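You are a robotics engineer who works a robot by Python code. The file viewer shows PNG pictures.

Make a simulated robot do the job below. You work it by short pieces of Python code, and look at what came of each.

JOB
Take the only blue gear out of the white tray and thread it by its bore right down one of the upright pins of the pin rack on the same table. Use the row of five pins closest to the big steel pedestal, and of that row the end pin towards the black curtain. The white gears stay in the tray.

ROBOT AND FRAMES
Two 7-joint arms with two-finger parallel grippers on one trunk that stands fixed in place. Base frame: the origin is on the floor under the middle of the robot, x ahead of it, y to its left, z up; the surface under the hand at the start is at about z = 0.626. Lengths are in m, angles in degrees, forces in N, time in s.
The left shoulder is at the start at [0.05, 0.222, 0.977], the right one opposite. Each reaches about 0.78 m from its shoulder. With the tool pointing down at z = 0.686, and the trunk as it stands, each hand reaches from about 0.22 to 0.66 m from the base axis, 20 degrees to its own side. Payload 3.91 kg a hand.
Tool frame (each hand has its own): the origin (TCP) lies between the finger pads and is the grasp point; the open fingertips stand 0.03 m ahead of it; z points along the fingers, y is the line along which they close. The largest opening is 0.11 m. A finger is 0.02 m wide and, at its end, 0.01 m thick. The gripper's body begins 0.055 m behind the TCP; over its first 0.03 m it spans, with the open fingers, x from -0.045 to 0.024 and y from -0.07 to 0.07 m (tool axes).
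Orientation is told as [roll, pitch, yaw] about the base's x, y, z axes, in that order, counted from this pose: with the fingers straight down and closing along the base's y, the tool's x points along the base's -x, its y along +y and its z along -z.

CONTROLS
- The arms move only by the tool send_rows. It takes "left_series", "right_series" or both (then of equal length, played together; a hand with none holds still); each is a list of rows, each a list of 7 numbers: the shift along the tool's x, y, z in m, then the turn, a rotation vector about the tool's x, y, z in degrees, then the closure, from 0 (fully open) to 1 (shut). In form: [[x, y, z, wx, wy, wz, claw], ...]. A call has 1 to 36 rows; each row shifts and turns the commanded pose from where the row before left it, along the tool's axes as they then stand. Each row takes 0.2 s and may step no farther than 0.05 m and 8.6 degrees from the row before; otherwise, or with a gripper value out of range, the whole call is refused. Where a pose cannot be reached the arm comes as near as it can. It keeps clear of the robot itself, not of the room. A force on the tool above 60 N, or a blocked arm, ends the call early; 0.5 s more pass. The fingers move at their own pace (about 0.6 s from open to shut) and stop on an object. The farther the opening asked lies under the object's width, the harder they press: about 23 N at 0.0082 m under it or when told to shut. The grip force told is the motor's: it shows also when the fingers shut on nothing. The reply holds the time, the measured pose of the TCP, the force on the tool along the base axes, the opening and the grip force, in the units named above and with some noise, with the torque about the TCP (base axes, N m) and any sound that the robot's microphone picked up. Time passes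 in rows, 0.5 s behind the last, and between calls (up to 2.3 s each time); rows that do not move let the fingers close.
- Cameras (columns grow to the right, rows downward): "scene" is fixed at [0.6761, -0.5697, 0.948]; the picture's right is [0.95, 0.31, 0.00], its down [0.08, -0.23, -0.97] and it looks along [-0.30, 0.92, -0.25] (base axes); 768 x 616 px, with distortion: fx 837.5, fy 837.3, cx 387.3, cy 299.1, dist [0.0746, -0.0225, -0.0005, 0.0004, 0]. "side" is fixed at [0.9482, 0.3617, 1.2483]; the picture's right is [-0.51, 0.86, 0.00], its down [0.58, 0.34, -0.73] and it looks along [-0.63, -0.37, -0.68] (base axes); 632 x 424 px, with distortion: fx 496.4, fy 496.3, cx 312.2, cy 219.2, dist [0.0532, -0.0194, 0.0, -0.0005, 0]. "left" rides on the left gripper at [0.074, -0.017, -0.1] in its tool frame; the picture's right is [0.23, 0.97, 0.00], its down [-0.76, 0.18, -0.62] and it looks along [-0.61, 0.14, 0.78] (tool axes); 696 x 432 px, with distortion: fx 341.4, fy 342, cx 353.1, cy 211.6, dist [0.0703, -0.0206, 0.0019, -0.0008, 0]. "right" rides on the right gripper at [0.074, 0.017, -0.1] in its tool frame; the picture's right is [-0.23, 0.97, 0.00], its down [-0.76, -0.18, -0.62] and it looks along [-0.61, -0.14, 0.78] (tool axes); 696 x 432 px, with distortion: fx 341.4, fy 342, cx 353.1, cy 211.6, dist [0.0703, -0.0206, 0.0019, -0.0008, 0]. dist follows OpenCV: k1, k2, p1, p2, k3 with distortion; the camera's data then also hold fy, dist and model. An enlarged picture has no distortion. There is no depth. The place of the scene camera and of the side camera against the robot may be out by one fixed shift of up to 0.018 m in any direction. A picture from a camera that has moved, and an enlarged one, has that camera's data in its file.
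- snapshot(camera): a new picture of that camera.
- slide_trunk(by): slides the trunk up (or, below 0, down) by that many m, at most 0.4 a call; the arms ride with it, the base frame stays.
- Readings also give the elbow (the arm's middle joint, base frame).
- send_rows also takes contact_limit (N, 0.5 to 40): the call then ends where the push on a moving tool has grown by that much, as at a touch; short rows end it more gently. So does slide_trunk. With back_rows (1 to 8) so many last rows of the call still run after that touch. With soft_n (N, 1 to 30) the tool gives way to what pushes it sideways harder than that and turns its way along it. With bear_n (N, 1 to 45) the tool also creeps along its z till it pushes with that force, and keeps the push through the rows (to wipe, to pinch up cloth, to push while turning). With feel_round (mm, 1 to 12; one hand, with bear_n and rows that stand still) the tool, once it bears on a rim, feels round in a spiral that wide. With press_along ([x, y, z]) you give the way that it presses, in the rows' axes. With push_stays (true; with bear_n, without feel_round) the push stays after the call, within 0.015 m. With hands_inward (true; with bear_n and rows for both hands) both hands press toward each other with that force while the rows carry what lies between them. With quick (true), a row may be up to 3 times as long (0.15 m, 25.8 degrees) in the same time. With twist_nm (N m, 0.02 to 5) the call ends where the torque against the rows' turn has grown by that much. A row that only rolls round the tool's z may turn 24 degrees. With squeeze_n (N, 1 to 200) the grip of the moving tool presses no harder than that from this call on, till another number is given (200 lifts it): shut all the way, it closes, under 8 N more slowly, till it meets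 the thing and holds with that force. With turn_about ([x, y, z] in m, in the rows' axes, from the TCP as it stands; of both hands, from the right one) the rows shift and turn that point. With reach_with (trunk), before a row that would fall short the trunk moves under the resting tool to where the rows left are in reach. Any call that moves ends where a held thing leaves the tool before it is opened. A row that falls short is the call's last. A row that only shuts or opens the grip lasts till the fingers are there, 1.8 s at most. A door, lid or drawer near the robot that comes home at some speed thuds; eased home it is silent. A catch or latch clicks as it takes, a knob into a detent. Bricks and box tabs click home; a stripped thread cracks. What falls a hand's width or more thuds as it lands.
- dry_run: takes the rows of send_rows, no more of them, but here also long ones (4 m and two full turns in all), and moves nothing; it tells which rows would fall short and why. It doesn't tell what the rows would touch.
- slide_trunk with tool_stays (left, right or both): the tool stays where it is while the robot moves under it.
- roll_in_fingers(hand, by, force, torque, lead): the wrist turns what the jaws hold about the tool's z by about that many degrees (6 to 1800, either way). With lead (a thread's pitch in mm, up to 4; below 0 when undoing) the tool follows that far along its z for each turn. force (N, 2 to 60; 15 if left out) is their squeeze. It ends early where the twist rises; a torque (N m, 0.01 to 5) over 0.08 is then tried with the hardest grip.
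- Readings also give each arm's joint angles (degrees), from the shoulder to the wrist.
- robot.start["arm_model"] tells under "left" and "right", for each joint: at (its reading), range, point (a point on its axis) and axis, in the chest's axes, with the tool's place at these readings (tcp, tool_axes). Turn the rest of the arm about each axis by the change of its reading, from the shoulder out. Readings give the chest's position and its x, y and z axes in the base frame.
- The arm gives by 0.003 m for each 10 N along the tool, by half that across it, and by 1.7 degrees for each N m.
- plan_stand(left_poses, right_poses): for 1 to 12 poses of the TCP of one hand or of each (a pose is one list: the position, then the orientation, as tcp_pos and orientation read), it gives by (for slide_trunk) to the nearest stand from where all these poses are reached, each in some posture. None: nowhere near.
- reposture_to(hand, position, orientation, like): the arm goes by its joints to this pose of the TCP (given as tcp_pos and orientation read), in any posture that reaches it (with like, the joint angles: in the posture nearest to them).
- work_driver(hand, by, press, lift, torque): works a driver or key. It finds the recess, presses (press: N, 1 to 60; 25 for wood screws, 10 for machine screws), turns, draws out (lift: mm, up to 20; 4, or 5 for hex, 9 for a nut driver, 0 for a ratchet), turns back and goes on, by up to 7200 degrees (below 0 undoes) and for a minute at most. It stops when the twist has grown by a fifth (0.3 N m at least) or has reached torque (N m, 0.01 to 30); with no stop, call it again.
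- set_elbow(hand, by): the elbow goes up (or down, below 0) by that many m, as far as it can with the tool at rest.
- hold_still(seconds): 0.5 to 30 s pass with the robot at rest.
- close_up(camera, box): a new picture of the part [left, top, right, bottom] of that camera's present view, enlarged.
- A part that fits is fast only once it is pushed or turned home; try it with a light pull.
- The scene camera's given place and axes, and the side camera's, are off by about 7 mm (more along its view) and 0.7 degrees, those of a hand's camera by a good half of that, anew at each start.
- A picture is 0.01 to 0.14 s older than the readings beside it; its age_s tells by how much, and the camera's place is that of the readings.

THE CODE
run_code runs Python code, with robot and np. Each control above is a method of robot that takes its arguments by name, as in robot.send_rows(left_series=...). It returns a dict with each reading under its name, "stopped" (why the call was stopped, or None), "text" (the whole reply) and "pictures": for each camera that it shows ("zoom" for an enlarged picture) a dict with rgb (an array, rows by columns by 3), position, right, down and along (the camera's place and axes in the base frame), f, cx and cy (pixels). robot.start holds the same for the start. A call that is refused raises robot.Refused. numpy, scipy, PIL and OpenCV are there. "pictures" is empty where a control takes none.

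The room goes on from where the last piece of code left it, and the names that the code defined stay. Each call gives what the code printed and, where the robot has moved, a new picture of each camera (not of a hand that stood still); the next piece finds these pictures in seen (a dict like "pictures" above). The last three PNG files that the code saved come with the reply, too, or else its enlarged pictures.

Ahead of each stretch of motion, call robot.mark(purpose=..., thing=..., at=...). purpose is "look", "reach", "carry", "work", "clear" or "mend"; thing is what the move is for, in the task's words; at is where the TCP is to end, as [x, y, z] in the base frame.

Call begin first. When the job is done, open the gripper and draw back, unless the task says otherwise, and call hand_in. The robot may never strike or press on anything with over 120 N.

Request:
begin()

```text
The code runs in /workdir/runs/start0.
time: 0.0
left_tcp_pos: [0.4902, 0.2694, 0.8915]
left_orientation: [0.0, 0.0, 0.0]
left_wrist_force: [0.1, 0.7, 0.3]
left_wrist_torque: [0.02, -0.03, 0.03]
left_finger_gap: 0.11
left_gripper_force: 0.1
left_joint angles: [86.0, 45.6, -63.8, 86.4, 85.4, -113.1, 39.3]
left_elbow: [0.2697, 0.4211, 0.9715]
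right_tcp_pos: [0.4546, -0.1017, 0.9304]
right_orientation: [0.0, 0.0, -0.1]
right_wrist_force: [0.5, -0.7, -0.6]
right_wrist_torque: [0.02, -0.02, -0.03]
right_finger_gap: 0.1102
right_gripper_force: 0.0
right_joint angles: [93.8, 25.1, -67.9, 89.1, -86.6, 113.7, -114.6]
right_elbow: [0.328, -0.3323, 1.0034]
trunk travel left (down, up): [-0.219, 0.263]
chest position: [-0.0013, -0.001, 0.9772]
chest axes: [[1.0, -0.0002, 0.0], [0.0002, 1.0, 0.0], [0.0, 0.0, 1.0]]
at 0 s; pictures: scene, right, left, side
```

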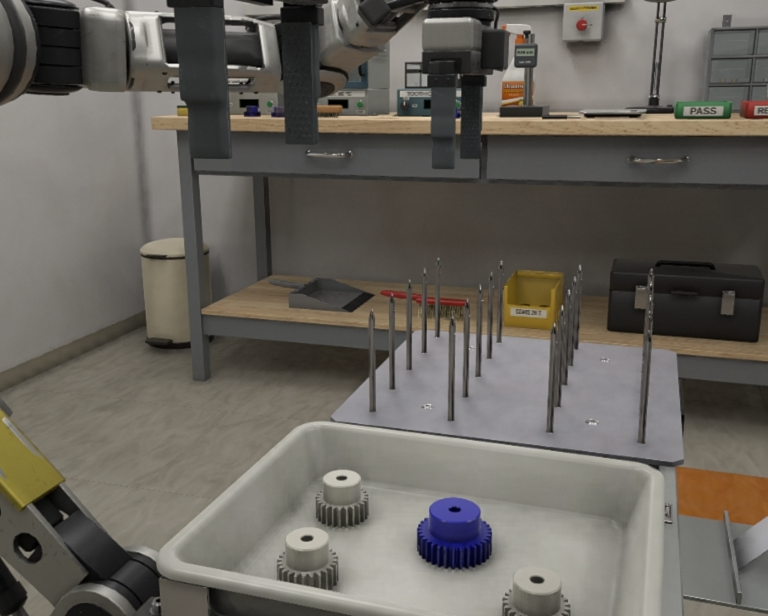

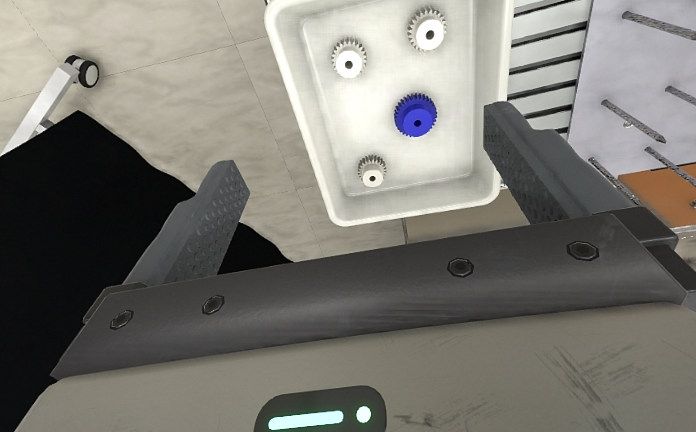

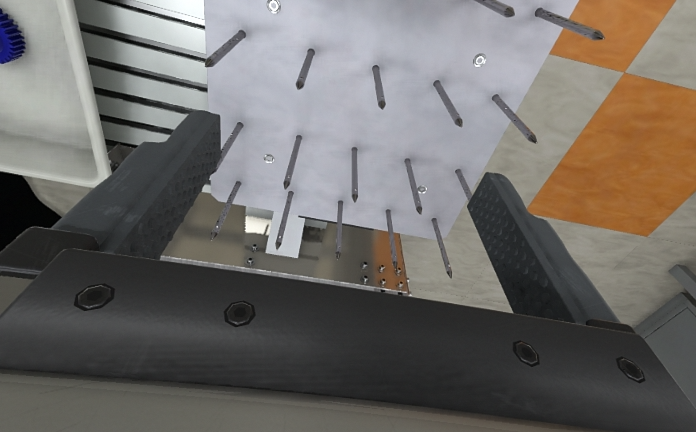

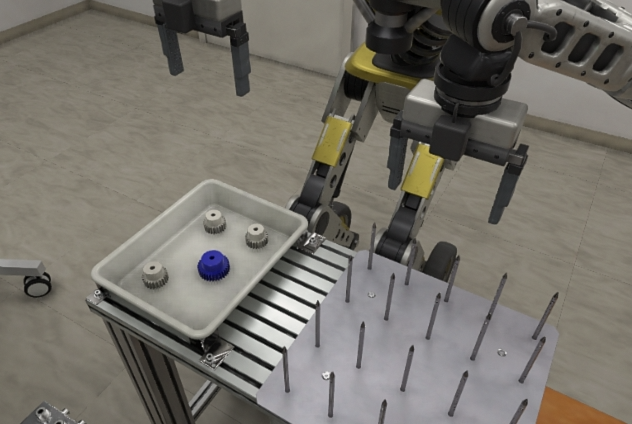

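```python
from PIL import Image
import cv2
st=robot.start
for k,p in st['pictures'].items():
    print(k,{a:(b if a!='rgb' else b.shape) for a,b in p.items()})
    Image.fromarray(p['rgb']).resize((p['rgb'].shape[1]*2,p['rgb'].shape[0]*2),Image.LANCZOS).save(f's_{k}.png')
print(st.keys())
print(st['arm_model'])
```

```text
scene {'position': array([ 0.6761, -0.5697,  0.948 ]), 'right': array([0.9523, 0.3052, 0.    ]), 'down': array([ 0.0752, -0.2345, -0.9692]), 'along': array([-0.2958,  0.923 , -0.2463]), 'f': 837.5, 'cx': 387.3, 'cy': 299.1, 'fy': 837.3, 'dist': array([ 0.0746, -0.0225, -0.0005,  0.0004,  0.    ]), 'model': 'radial', 'age_s': 0.025, 'rgb': (616, 768, 3)}
right {'position': array([ 0.3807, -0.0838,  1.0303]), 'right': array([0.2284, 0.9735, 0.0015]), 'down': array([ 0.7618, -0.1795,  0.6225]), 'along': array([ 0.6063, -0.1411, -0.7826]), 'f': 341.4, 'cx': 353.1, 'cy': 211.6, 'fy': 342.0, 'dist': array([ 0.0703, -0.0206,  0.0019, -0.0008,  0.    ]), 'model': 'radial', 'age_s': 0.051, 'rgb': (432, 696, 3)}
left {'position': array([0.4144, 0.2537, 0.9936]), 'right': array([-2.269e-01,  9.740e-01, -9.000e-04]), 'down': array([0.7621, 0.1781, 0.6225]), 'along': array([ 0.6064,  0.1405, -0.7826]), 'f': 341.4, 'cx': 353.1, 'cy': 211.6, 'fy': 342.0, 'dist': array([ 0.0703, -0.0206,  0.0019, -0.0008,  0.    ]), 'model': 'radial', 'age_s': 0.032, 'rgb': (432, 696, 3)}
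side {'position': array([0.9482, 0.3617, 1.2483]), 'right': array([-0.5077,  0.8615,  0.    ]), 'down': array([ 0.5844,  0.3444, -0.7348]), 'along': array([-0.633 , -0.3731, -0.6783]), 'f': 496.4, 'cx': 312.2, 'cy': 219.2, 'fy': 496.3, 'dist': array([ 0.0532, -0.0194,  0.    , -0.0005,  0.    ]), 'model': 'radial', 'age_s': 0.039, 'rgb': (424, 632, 3)}
dict_keys(['stopped', 'text', 'time', 'left_tcp_pos', 'left_orientation', 'left_wrist_force', 'left_wrist_torque', 'left_finger_gap', 'left_gripper_force', 'left_joint angles', 'left_elbow', 'right_tcp_pos', 'right_orientation', 'right_wrist_force', 'right_wrist_torque', 'right_finger_gap', 'right_gripper_force', 'right_joint angles', 'right_elbow', 'trunk travel left (down, up)', 'chest position', 'chest axes', 'pictures', 'arm_model'])
{'left': {'at': [85.99, 45.58, -63.76, 86.4, 85.42, -113.11, 39.3], 'range': [[-66.0, 170.0], [-23.0, 147.0], [-147.0, 147.0], [2.0, 144.0], [-164.0, 164.0], [-115.0, 115.0], [-172.0, 172.0]], 'point': [[0.05, 0.1578, 0.0], [0.05, 0.2222, 0.0], [0.1123, 0.286, -0.0044], [0.2712, 0.4222, -0.0066], [0.35, 0.3837, 0.0281], [0.4895, 0.2697, 0.1049], [0.4895, 0.2697, 0.0499]], 'axis': [[0.0, -1.0, 0.0], [0.0699, 0.0, 0.9976], [-0.6983, -0.7142, 0.0489], [0.2523, -0.3095, -0.9168], [-0.7124, 0.5818, -0.3924], [-0.6326, -0.7745, 0.0002], [0.0003, 0.0001, 1.0]], 'slides': [False, False, False, False, False, False, False], 'tcp': [0.4894, 0.2697, -0.0851], 'tool_axes': [[-1.0, -0.001, 0.0003], [-0.001, 1.0, -0.0001], [-0.0003, -0.0001, -1.0]]}, 'right': {'at': [93.82, 25.1, -67.92, 89.05, -86.65, 113.71, -114.62], 'range': [[-66.0, 170.0], [-23.0, 147.0], [-147.0, 147.0], [2.0, 144.0], [-164.0, 164.0], [-115.0, 115.0], [-172.0, 172.0]], 'point': [[0.05, -0.1578, 0.0], [0.05, -0.2222, 0.0], [0.1307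, -0.2601, 0.0054], [0.3262, -0.3317, 0.026], [0.3794, -0.2638, 0.0641], [0.4542, -0.1008, 0.1429], [0.4542, -0.1008, 0.0879]], 'axis': [[0.0, -1.0, 0.0], [0.0666, 0.0, -0.9978], [0.9036, -0.4241, 0.0603], [-0.2208, -0.3404, 0.914], [0.382, 0.832, 0.4022], [-0.9088, 0.4173, -0.0001], [0.0001, 0.0, -1.0]], 'slides': [False, False, False, False, False, False, False], 'tcp': [0.4542, -0.1008, -0.0471], 'tool_axes': [[-1.0, 0.0008, -0.0001], [0.0008, 1.0, 0.0], [0.0001, 0.0, -1.0]]}}
at 0 s; pictures: s_right.png, s_left.png, s_side.png
```

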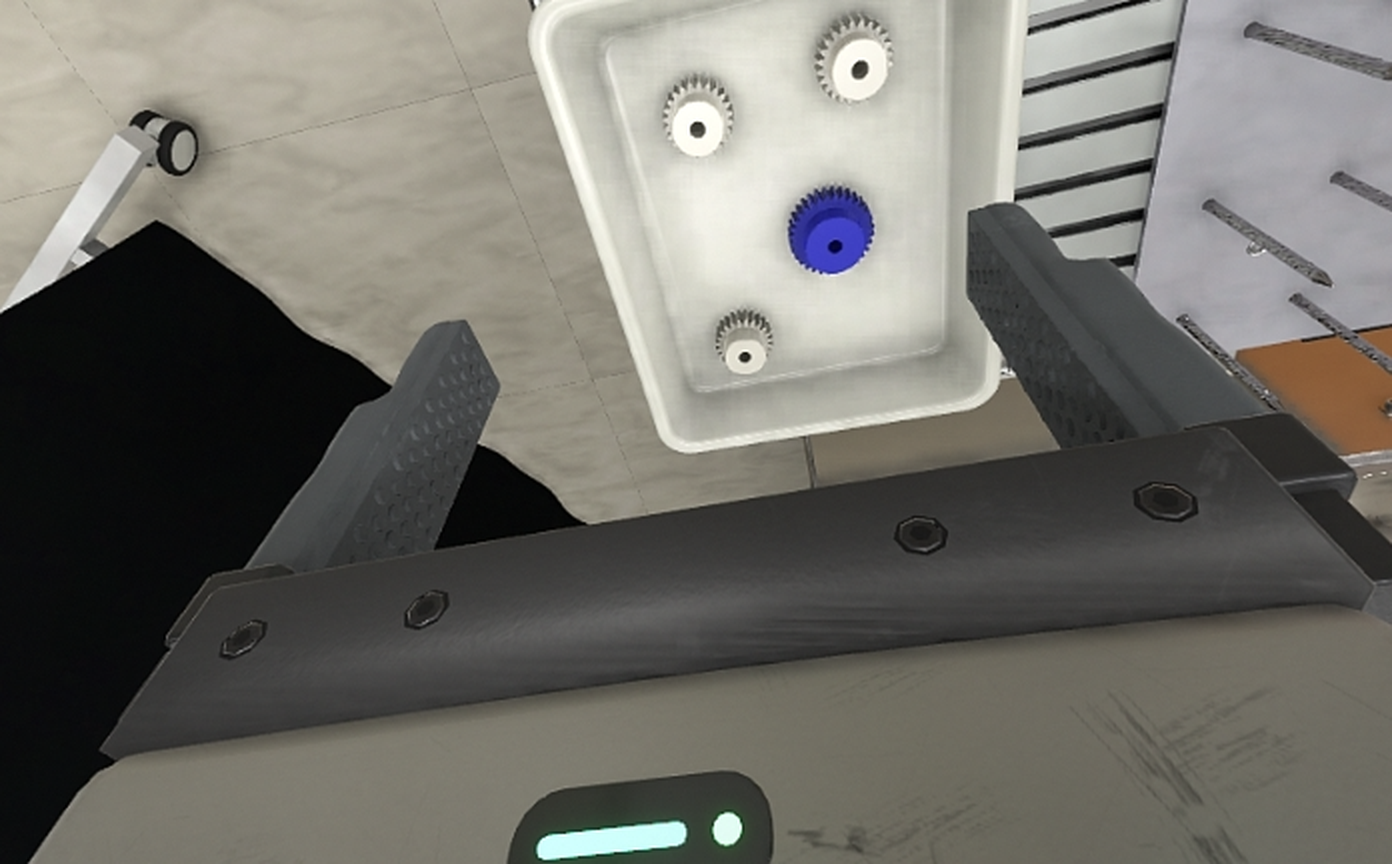

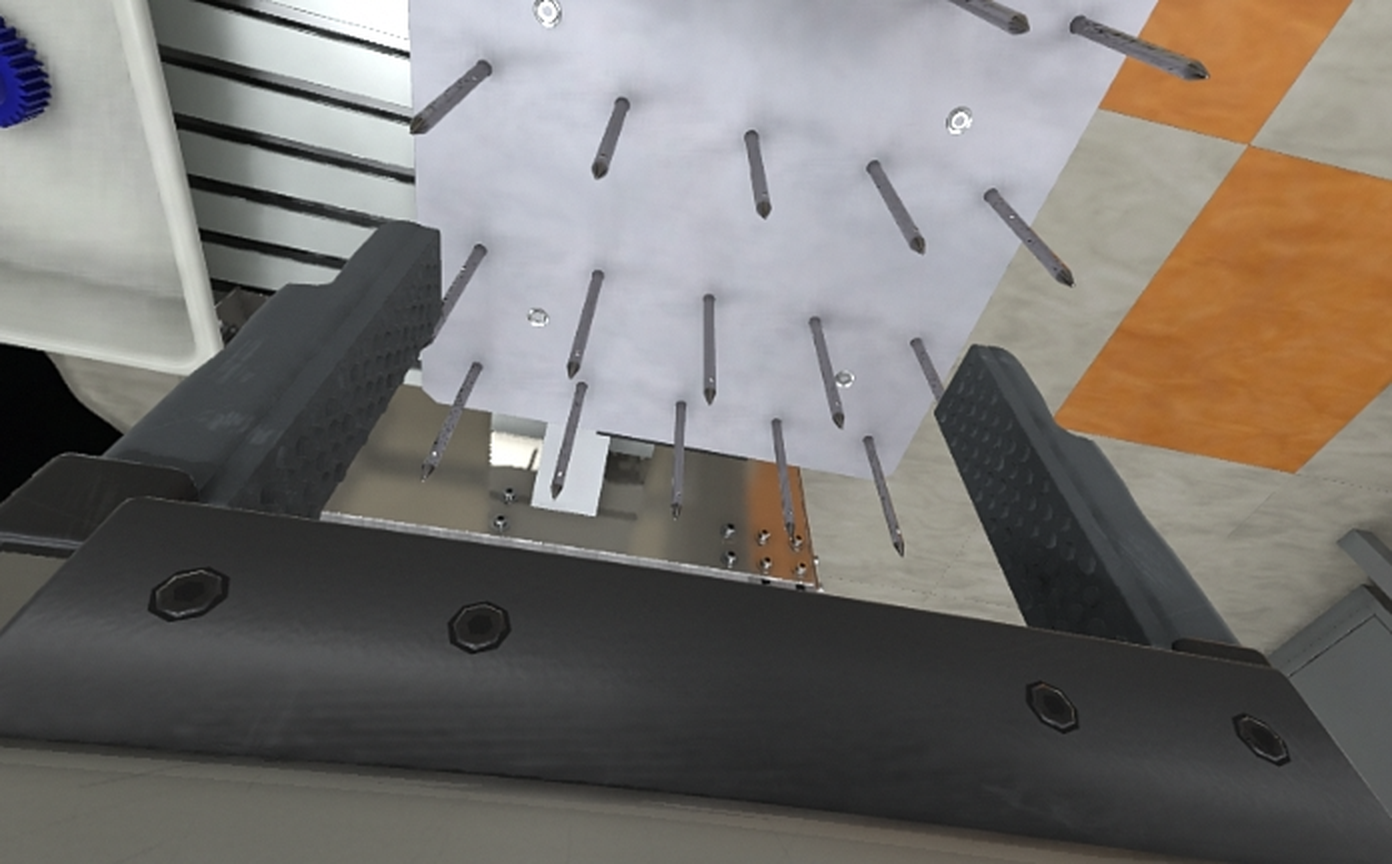

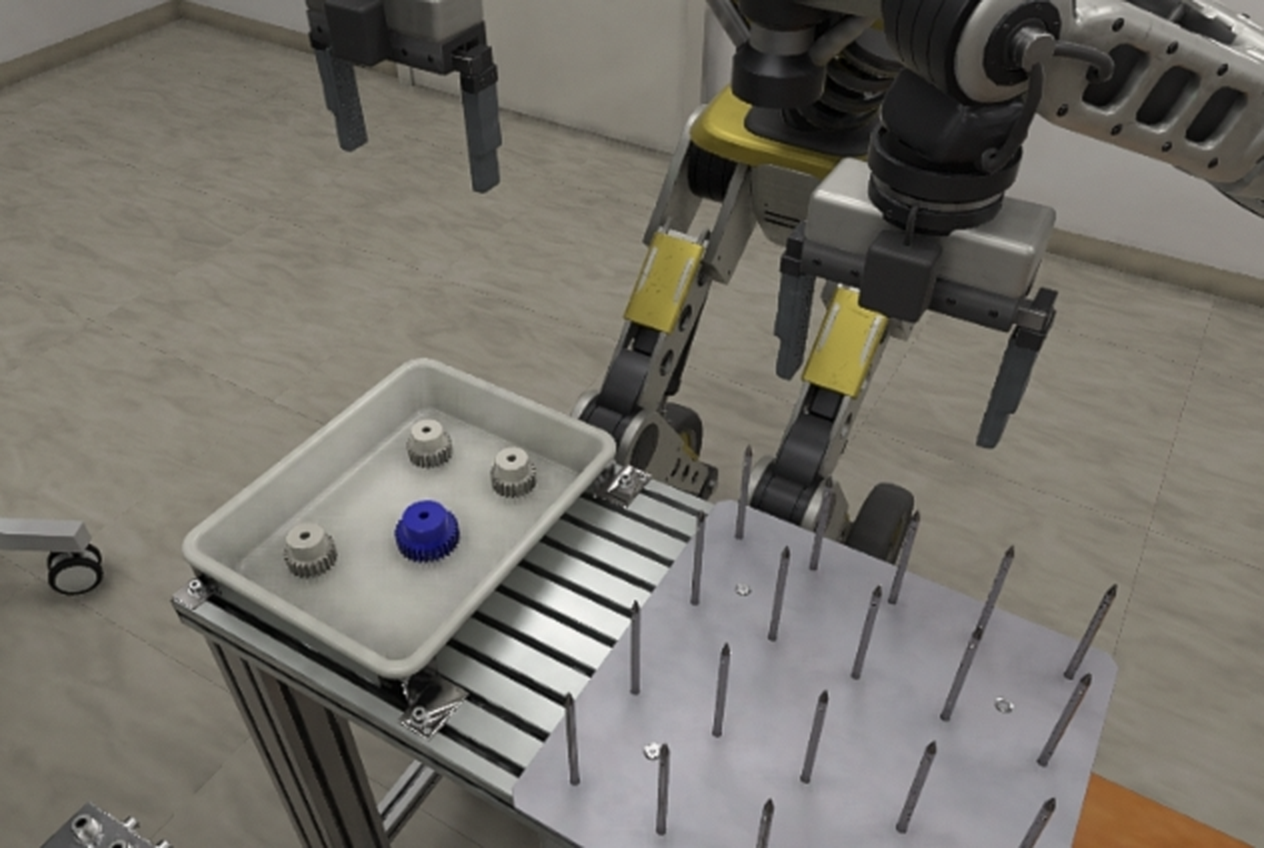

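View /workdir/runs/start0/s_scene.png

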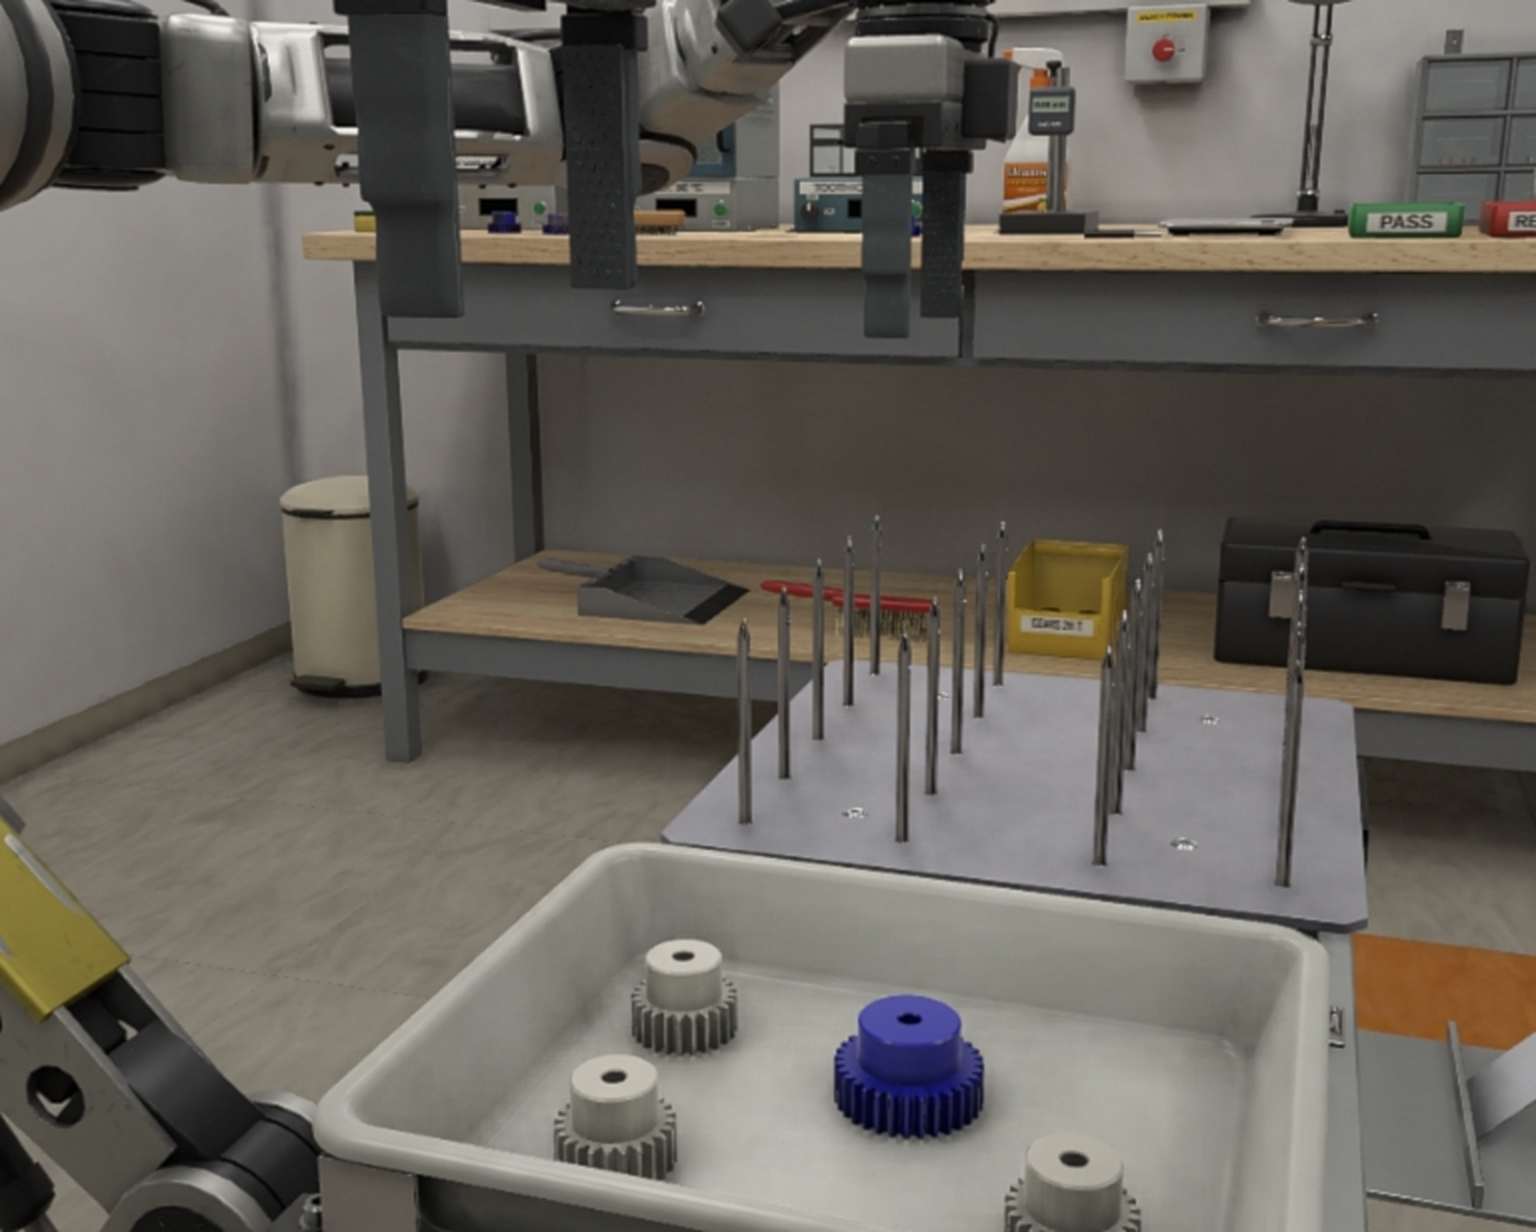

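```python
def cu(cam,box,name=None):
    r=robot.close_up(camera=cam,box=box)
    p=r['pictures']['zoom']
    if name: Image.fromarray(p['rgb']).save(name+'.png')
    return p
z1=cu('left',[140,170,460,330],'z1')
z2=cu('side',[0,324,150,424],'z2')
z3=cu('scene',[590,440,768,616],'z3')
print({a:(b if a!='rgb' else b.shape) for a,b in z1.items()})
```

```text
{'position': array([0.4144, 0.2537, 0.9936]), 'right': array([-2.269e-01,  9.740e-01, -9.000e-04]), 'down': array([0.7621, 0.1781, 0.6225]), 'along': array([ 0.6064,  0.1405, -0.7826]), 'f': 756.5, 'cx': 460.6, 'cy': 133.5, 'age_s': 0.032, 'rgb': (434, 696, 3)}
at 0 s; pictures: z1.png, z2.png, z3.png
```

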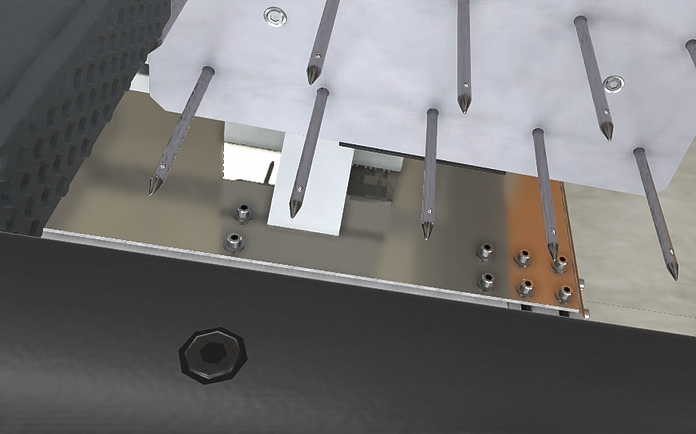

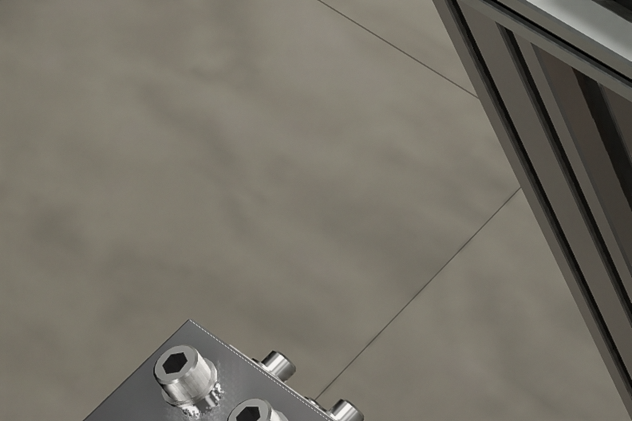

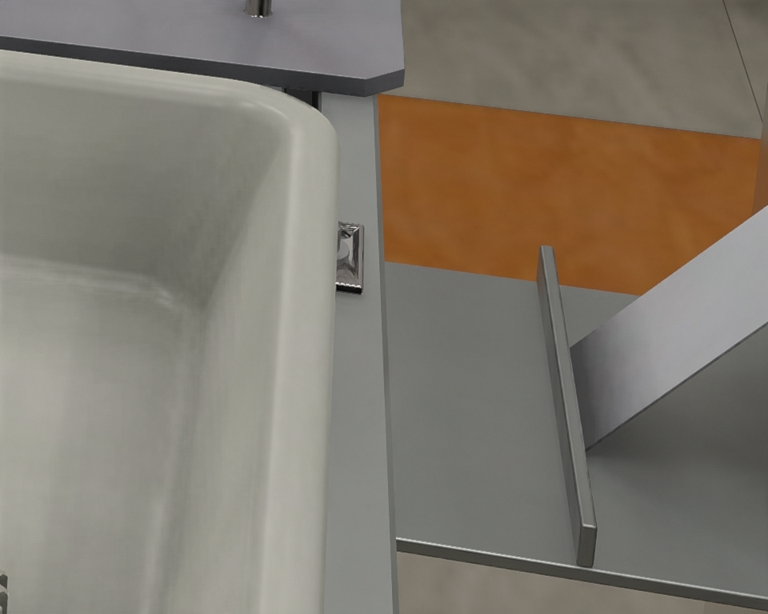

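```python
g_sc=cu('scene',[395,485,515,581],'g_sc')
g_si=cu('side',[163,230,268,300],'g_si')
g_r=cu('right',[360,78,476,150],'g_r')
for p in (g_sc,g_si,g_r): print({a:(b if a!='rgb' else b.shape) for a,b in p.items()})
```

```text
{'position': array([ 0.6761, -0.5697,  0.948 ]), 'right': array([0.9523, 0.3052, 0.    ]), 'down': array([ 0.0752, -0.2345, -0.9692]), 'along': array([-0.2958,  0.923 , -0.2463]), 'f': 5384.2, 'cx': -48.9, 'cy': -1187.2, 'age_s': 0.025, 'rgb': (614, 768, 3)}
{'position': array([0.9482, 0.3617, 1.2483]), 'right': array([-0.5077,  0.8615,  0.    ]), 'down': array([ 0.5844,  0.3444, -0.7348]), 'along': array([-0.633 , -0.3731, -0.6783]), 'f': 2991.4, 'cx': 896.3, 'cy': -65.1, 'age_s': 0.039, 'rgb': (421, 632, 3)}
{'position': array([ 0.3807, -0.0838,  1.0303]), 'right': array([0.2284, 0.9735, 0.0015]), 'down': array([ 0.7618, -0.1795,  0.6225]), 'along': array([ 0.6063, -0.1411, -0.7826]), 'f': 2067.9, 'cx': -41.8, 'cy': 802.5, 'age_s': 0.051, 'rgb': (434, 696, 3)}
at 0 s; pictures: g_sc.png, g_si.png, g_r.png
```

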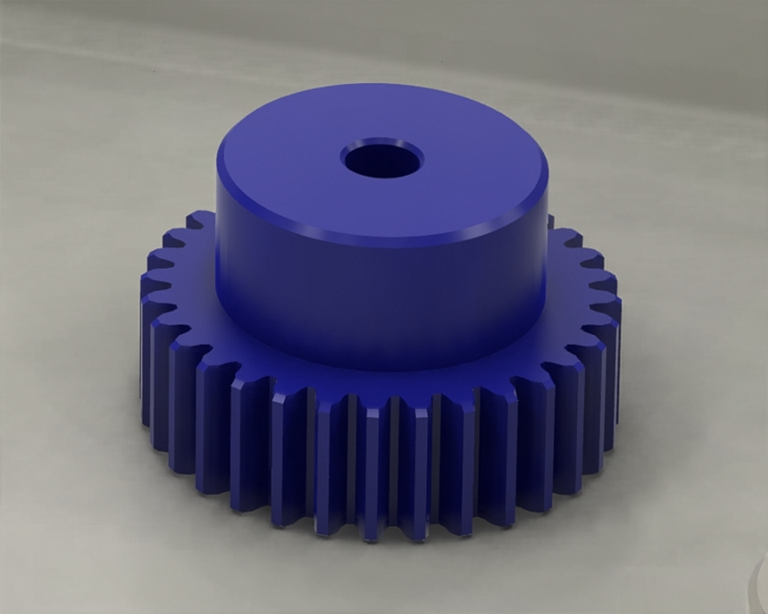

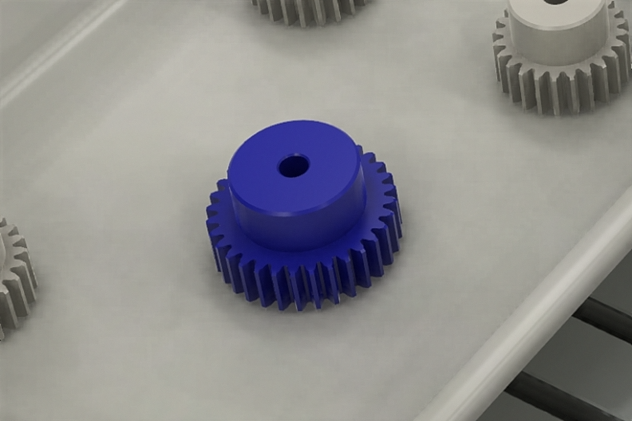

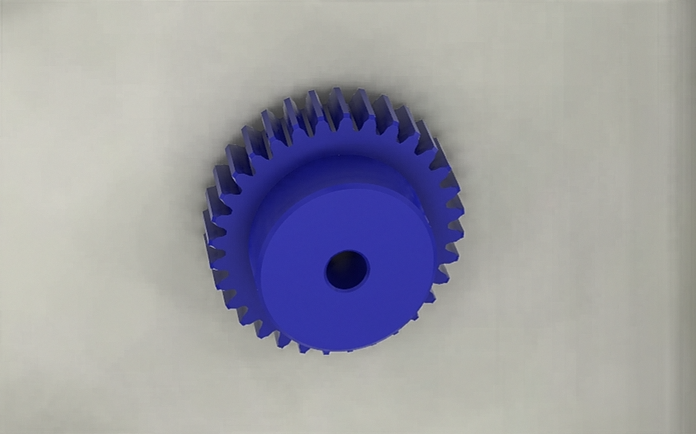

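```python
def ray(p,u,v):
    f=p['f']; fy=p.get('fy',f)
    if 'dist' in p:
        K=np.array([[f,0,p['cx']],[0,fy,p['cy']],[0,0,1]])
        x,y=cv2.undistortPoints(np.array([[[u,v]]],float),K,np.array(p['dist']))[0,0]
    else: x,y=(u-p['cx'])/f,(v-p['cy'])/fy
    d=np.array(p['right'])*x+np.array(p['down'])*y+np.array(p['along'])
    return np.array(p['position']),d/np.linalg.norm(d)
def proj(p,X):
    X=np.atleast_2d(X)-p['position']
    c=np.stack([X@p['right'],X@p['down'],X@p['along']],1)
    f=p['f']; fy=p.get('fy',f)
    K=np.array([[f,0,p['cx']],[0,fy,p['cy']],[0,0,1]])
    return cv2.projectPoints(c,np.zeros(3),np.zeros(3),K,np.array(p.get('dist',np.zeros(5))))[0][:,0]
def tri(rs):
    A=sum(np.eye(3)-np.outer(d,d) for o,d in rs); b=sum((np.eye(3)-np.outer(d,d))@o for o,d in rs)
    X=np.linalg.solve(A,b)
    return X,[round(float(np.linalg.norm(np.cross(X-o,d))),4) for o,d in rs]
np.set_printoptions(precision=4,suppress=True)
rs=[ray(g_sc,382.5,158),ray(g_si,293.5,165),ray(g_r,347.5,271)]
print(tri(rs)); print(tri(rs[:2]),tri(rs[1:]),tri(rs[::2]))
X=tri(rs)[0]
for p,w in((g_sc,332),(g_si,134),(g_r,175)):
    print(w/p['f']*((X-p['position'])@p['along']))
p_sc=cu('scene',[500,255,740,455],'p_sc')
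p_si=cu('side',[250,280,466,424],'p_si')
p_l=cu('left',[180,110,410,270],'p_l')
```

```text
(array([ 0.5593, -0.051 ,  0.6625]), [0.0005, 0.0026, 0.0023])
(array([ 0.5603, -0.0527,  0.6633]), [0.0011, 0.0011]) (array([ 0.5596, -0.0512,  0.6619]), [0.0024, 0.0024]) (array([ 0.5583, -0.0491,  0.6618]), [0.0003, 0.0003])
0.03598503096235601
0.035722323797398405
0.03312965085778965
at 0 s; pictures: p_sc.png, p_si.png, p_l.png
```

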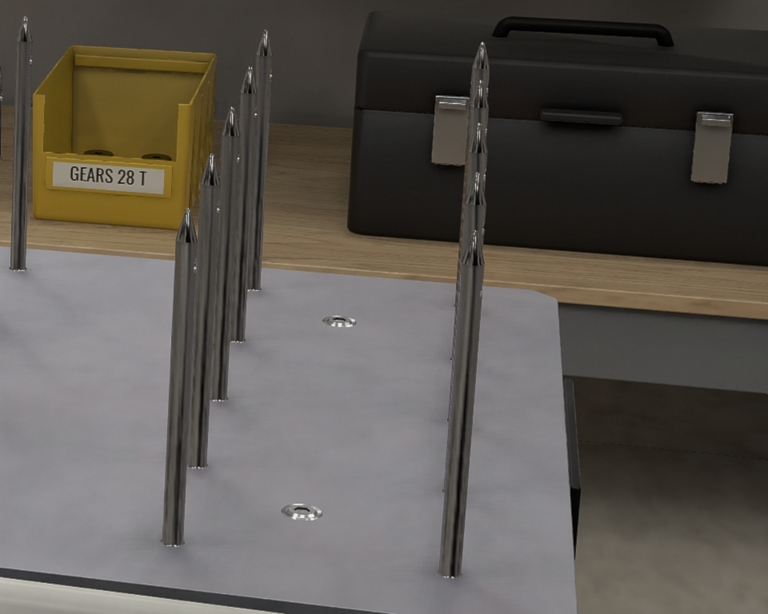

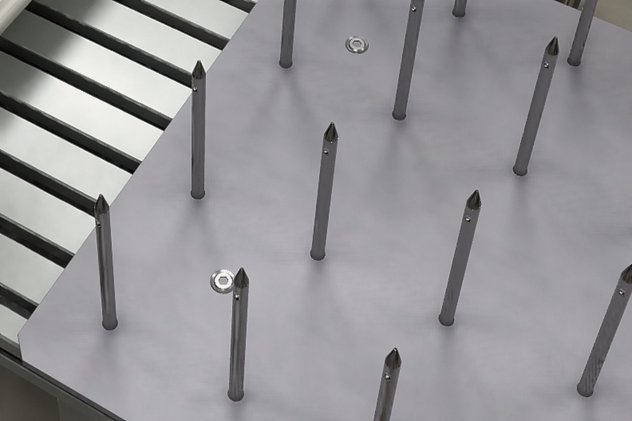

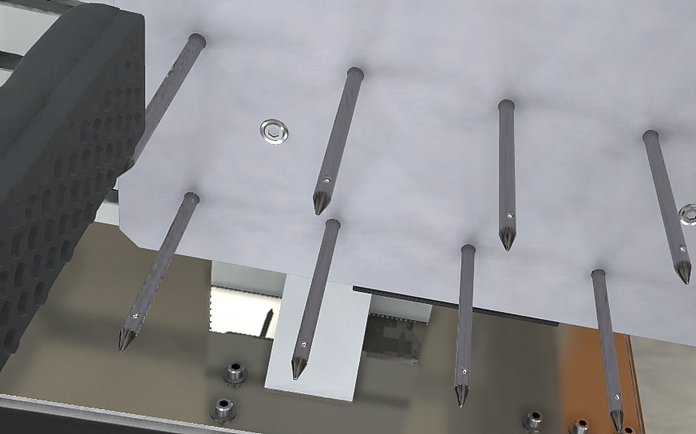

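```python
rs=[ray(p_sc,474,230),ray(p_si,102,194),ray(p_l,120,350)]
print('tip',tri(rs)); print(tri(rs[:2]),tri(rs[1:]),tri(rs[::2]))
rs=[ray(p_sc,450,574),ray(p_si,110,325),ray(p_l,192.5,199)]
print('base',tri(rs)); print(tri(rs[:2]),tri(rs[1:]),tri(rs[::2]))
t_sc=cu('scene',[535,300,663,402],'t_sc')
t_si=cu('side',[260,335,365,405],'t_si')
t_l=cu('left',[190,178,306,250],'t_l')
```

```text
tip (array([0.6786, 0.1677, 0.7407]), [0.0017, 0.0022, 0.0016])
(array([0.679 , 0.1666, 0.7416]), [0.0016, 0.0016]) (array([0.6795, 0.167 , 0.7387]), [0.0014, 0.0014]) (array([0.6772, 0.1693, 0.7412]), [0.0006, 0.0006])
base (array([0.6797, 0.1677, 0.6367]), [0.0013, 0.0018, 0.0012])
(array([0.6797, 0.1666, 0.6371]), [0.0013, 0.0013]) (array([0.6807, 0.1674, 0.6358]), [0.0013, 0.0013]) (array([0.6789, 0.1689, 0.6369]), [0.0005, 0.0005])
at 0 s; pictures: t_sc.png, t_si.png, t_l.png
```

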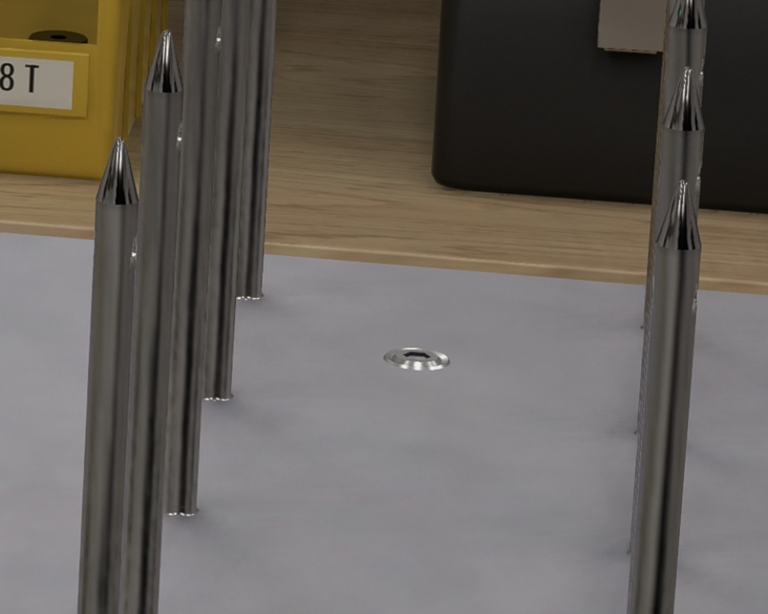

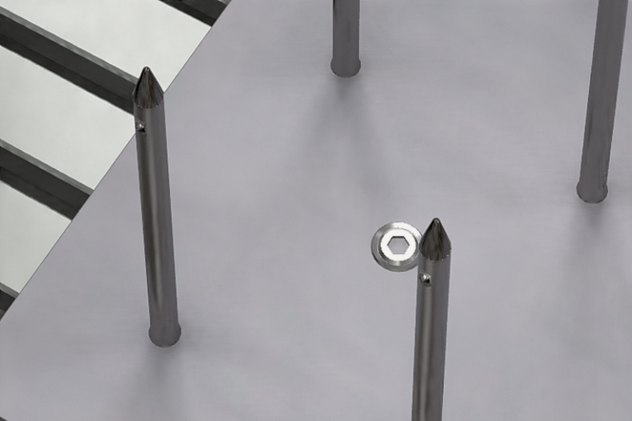

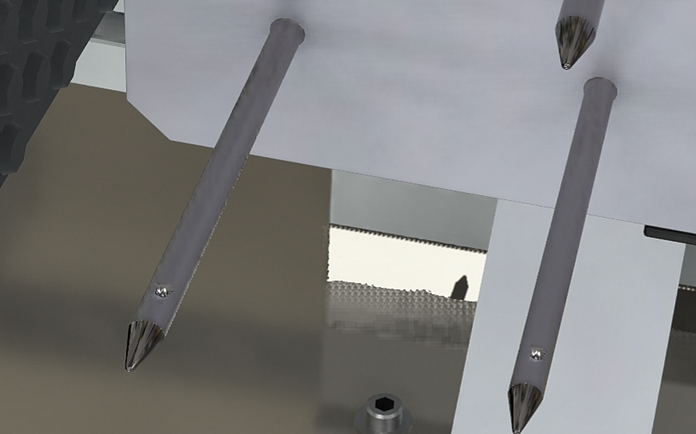

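```python
h1=cu('scene',[350,0,570,176],'h1')
h2=cu('side',[340,60,595,231],'h2')
h3=cu('side',[120,0,282,108],'h3')
```

```text
at 0 s; pictures: h1.png, h2.png, h3.png
```

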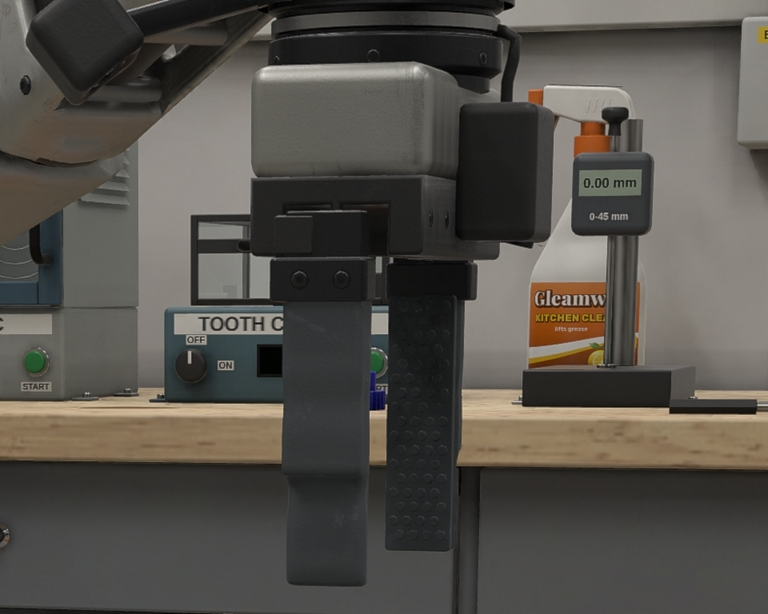

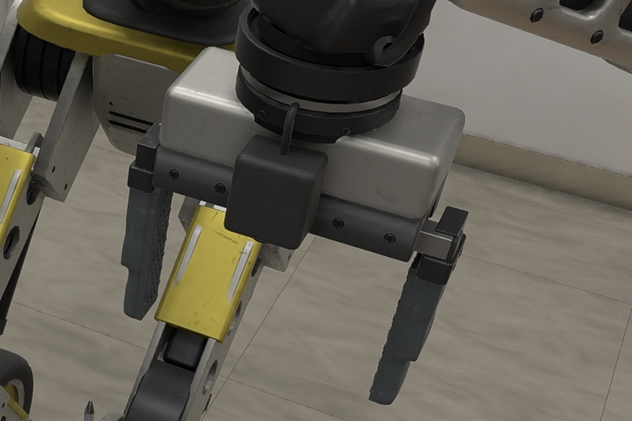

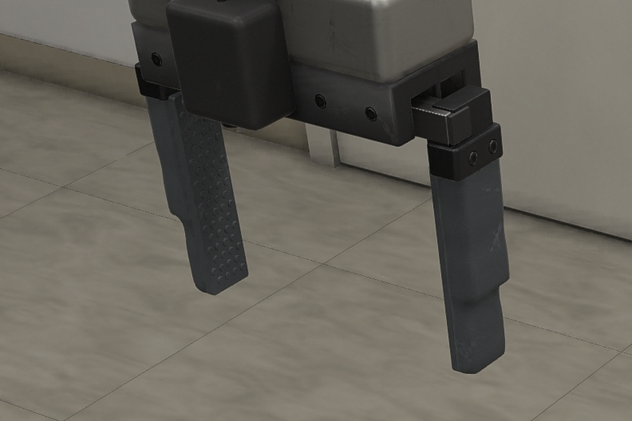

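```python
h4=cu('scene',[395,90,523,192],'h4')
h5=cu('scene',[180,70,330,190],'h5')
h6=cu('side',[375,135,525,235],'h6')
```

```text
at 0 s; pictures: h4.png, h5.png, h6.png
```

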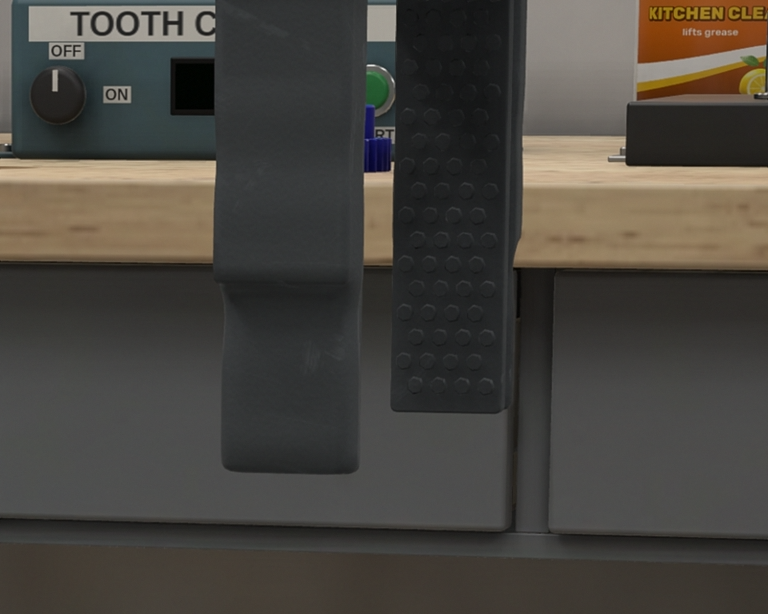

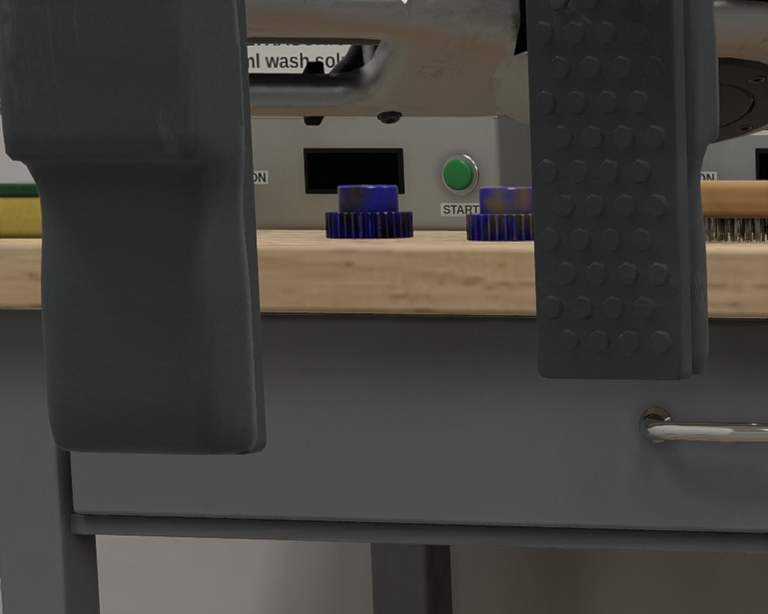

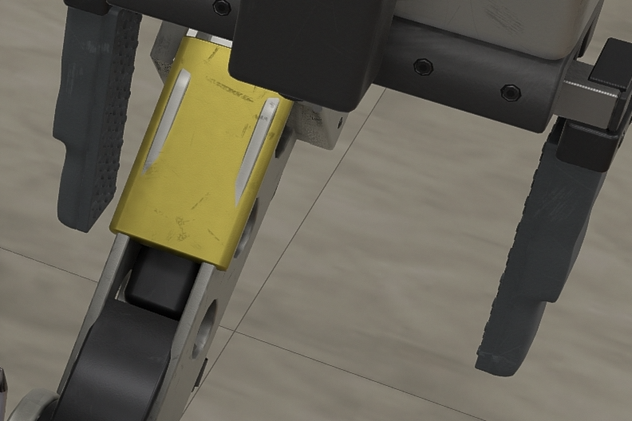

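```python
l1=cu('left',[140,95,256,167],'l1')
l2=cu('left',[440,155,556,227],'l2')
from scipy.spatial.transform import Rotation as Rot
R0=np.diag([-1.,1,-1])
def Rof(o): return Rot.from_euler('xyz',o,degrees=True).as_matrix()@R0
def oof(R): return Rot.from_matrix(R@R0.T).as_euler('xyz',degrees=True)
PL=np.array(st['left_tcp_pos']); RL=Rof(st['left_orientation']); PR=np.array(st['right_tcp_pos']); RR=Rof(st['right_orientation'])
for nm,p,P,R in (('l1',l1,PL,RL),('l2',l2,PL,RL),('h4',h4,PL,RL),('h5',h5,PR,RR),('h6',h6,PL,RL),('h3',h3,PR,RR)):
    pts=np.array([[sx*0.01,y,0.03] for y in(-0.065,-0.055,0.055,0.065) for sx in (1,-1)])
    print(nm,np.round(proj(p,P+pts@R.T)).tolist())
print(RL.T@(st['pictures']['left']['position']-PL), RR.T@(st['pictures']['right']['position']-PR))
for i in range(3):
    r=robot.snapshot(camera='left'); print(r.keys(), r['pictures']['left']['position'], r['text'])
```

```text
l1 [[315.0, 78.0], [330.0, 342.0], [471.0, 111.0], [473.0, 370.0], [2003.0, 436.0], [1892.0, 646.0], [2127.0, 462.0], [2008.0, 669.0]]
l2 [[-1473.0, -280.0], [-1458.0, -16.0], [-1317.0, -246.0], [-1315.0, 12.0], [213.0, 78.0], [102.0, 288.0], [337.0, 104.0], [218.0, 311.0]]
h4 [[269.0, 541.0], [394.0, 545.0], [285.0, 534.0], [408.0, 538.0], [435.0, 471.0], [545.0, 475.0], [447.0, 466.0], [556.0, 470.0]]
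h5 [[131.0, 545.0], [303.0, 551.0], [179.0, 536.0], [347.0, 542.0], [596.0, 453.0], [738.0, 457.0], [627.0, 447.0], [767.0, 451.0]]
h6 [[85.0, 207.0], [57.0, 244.0], [116.0, 218.0], [89.0, 256.0], [490.0, 347.0], [469.0, 390.0], [527.0, 359.0], [507.0, 404.0]]
h3 [[231.0, 281.0], [195.0, 302.0], [251.0, 287.0], [215.0, 309.0], [483.0, 359.0], [450.0, 383.0], [506.0, 366.0], [472.0, 390.0]]
[ 0.0758 -0.0157 -0.1021] [ 0.0739  0.0178 -0.0999]
dict_keys(['stopped', 'text', 'taken', 'pictures']) [0.4144 0.2537 0.9936] taken
dict_keys(['stopped', 'text', 'taken', 'pictures']) [0.4144 0.2537 0.9936] taken
dict_keys(['stopped', 'text', 'taken', 'pictures']) [0.4144 0.2537 0.9936] taken
at 0 s; pictures: l1.png, l2.png
```

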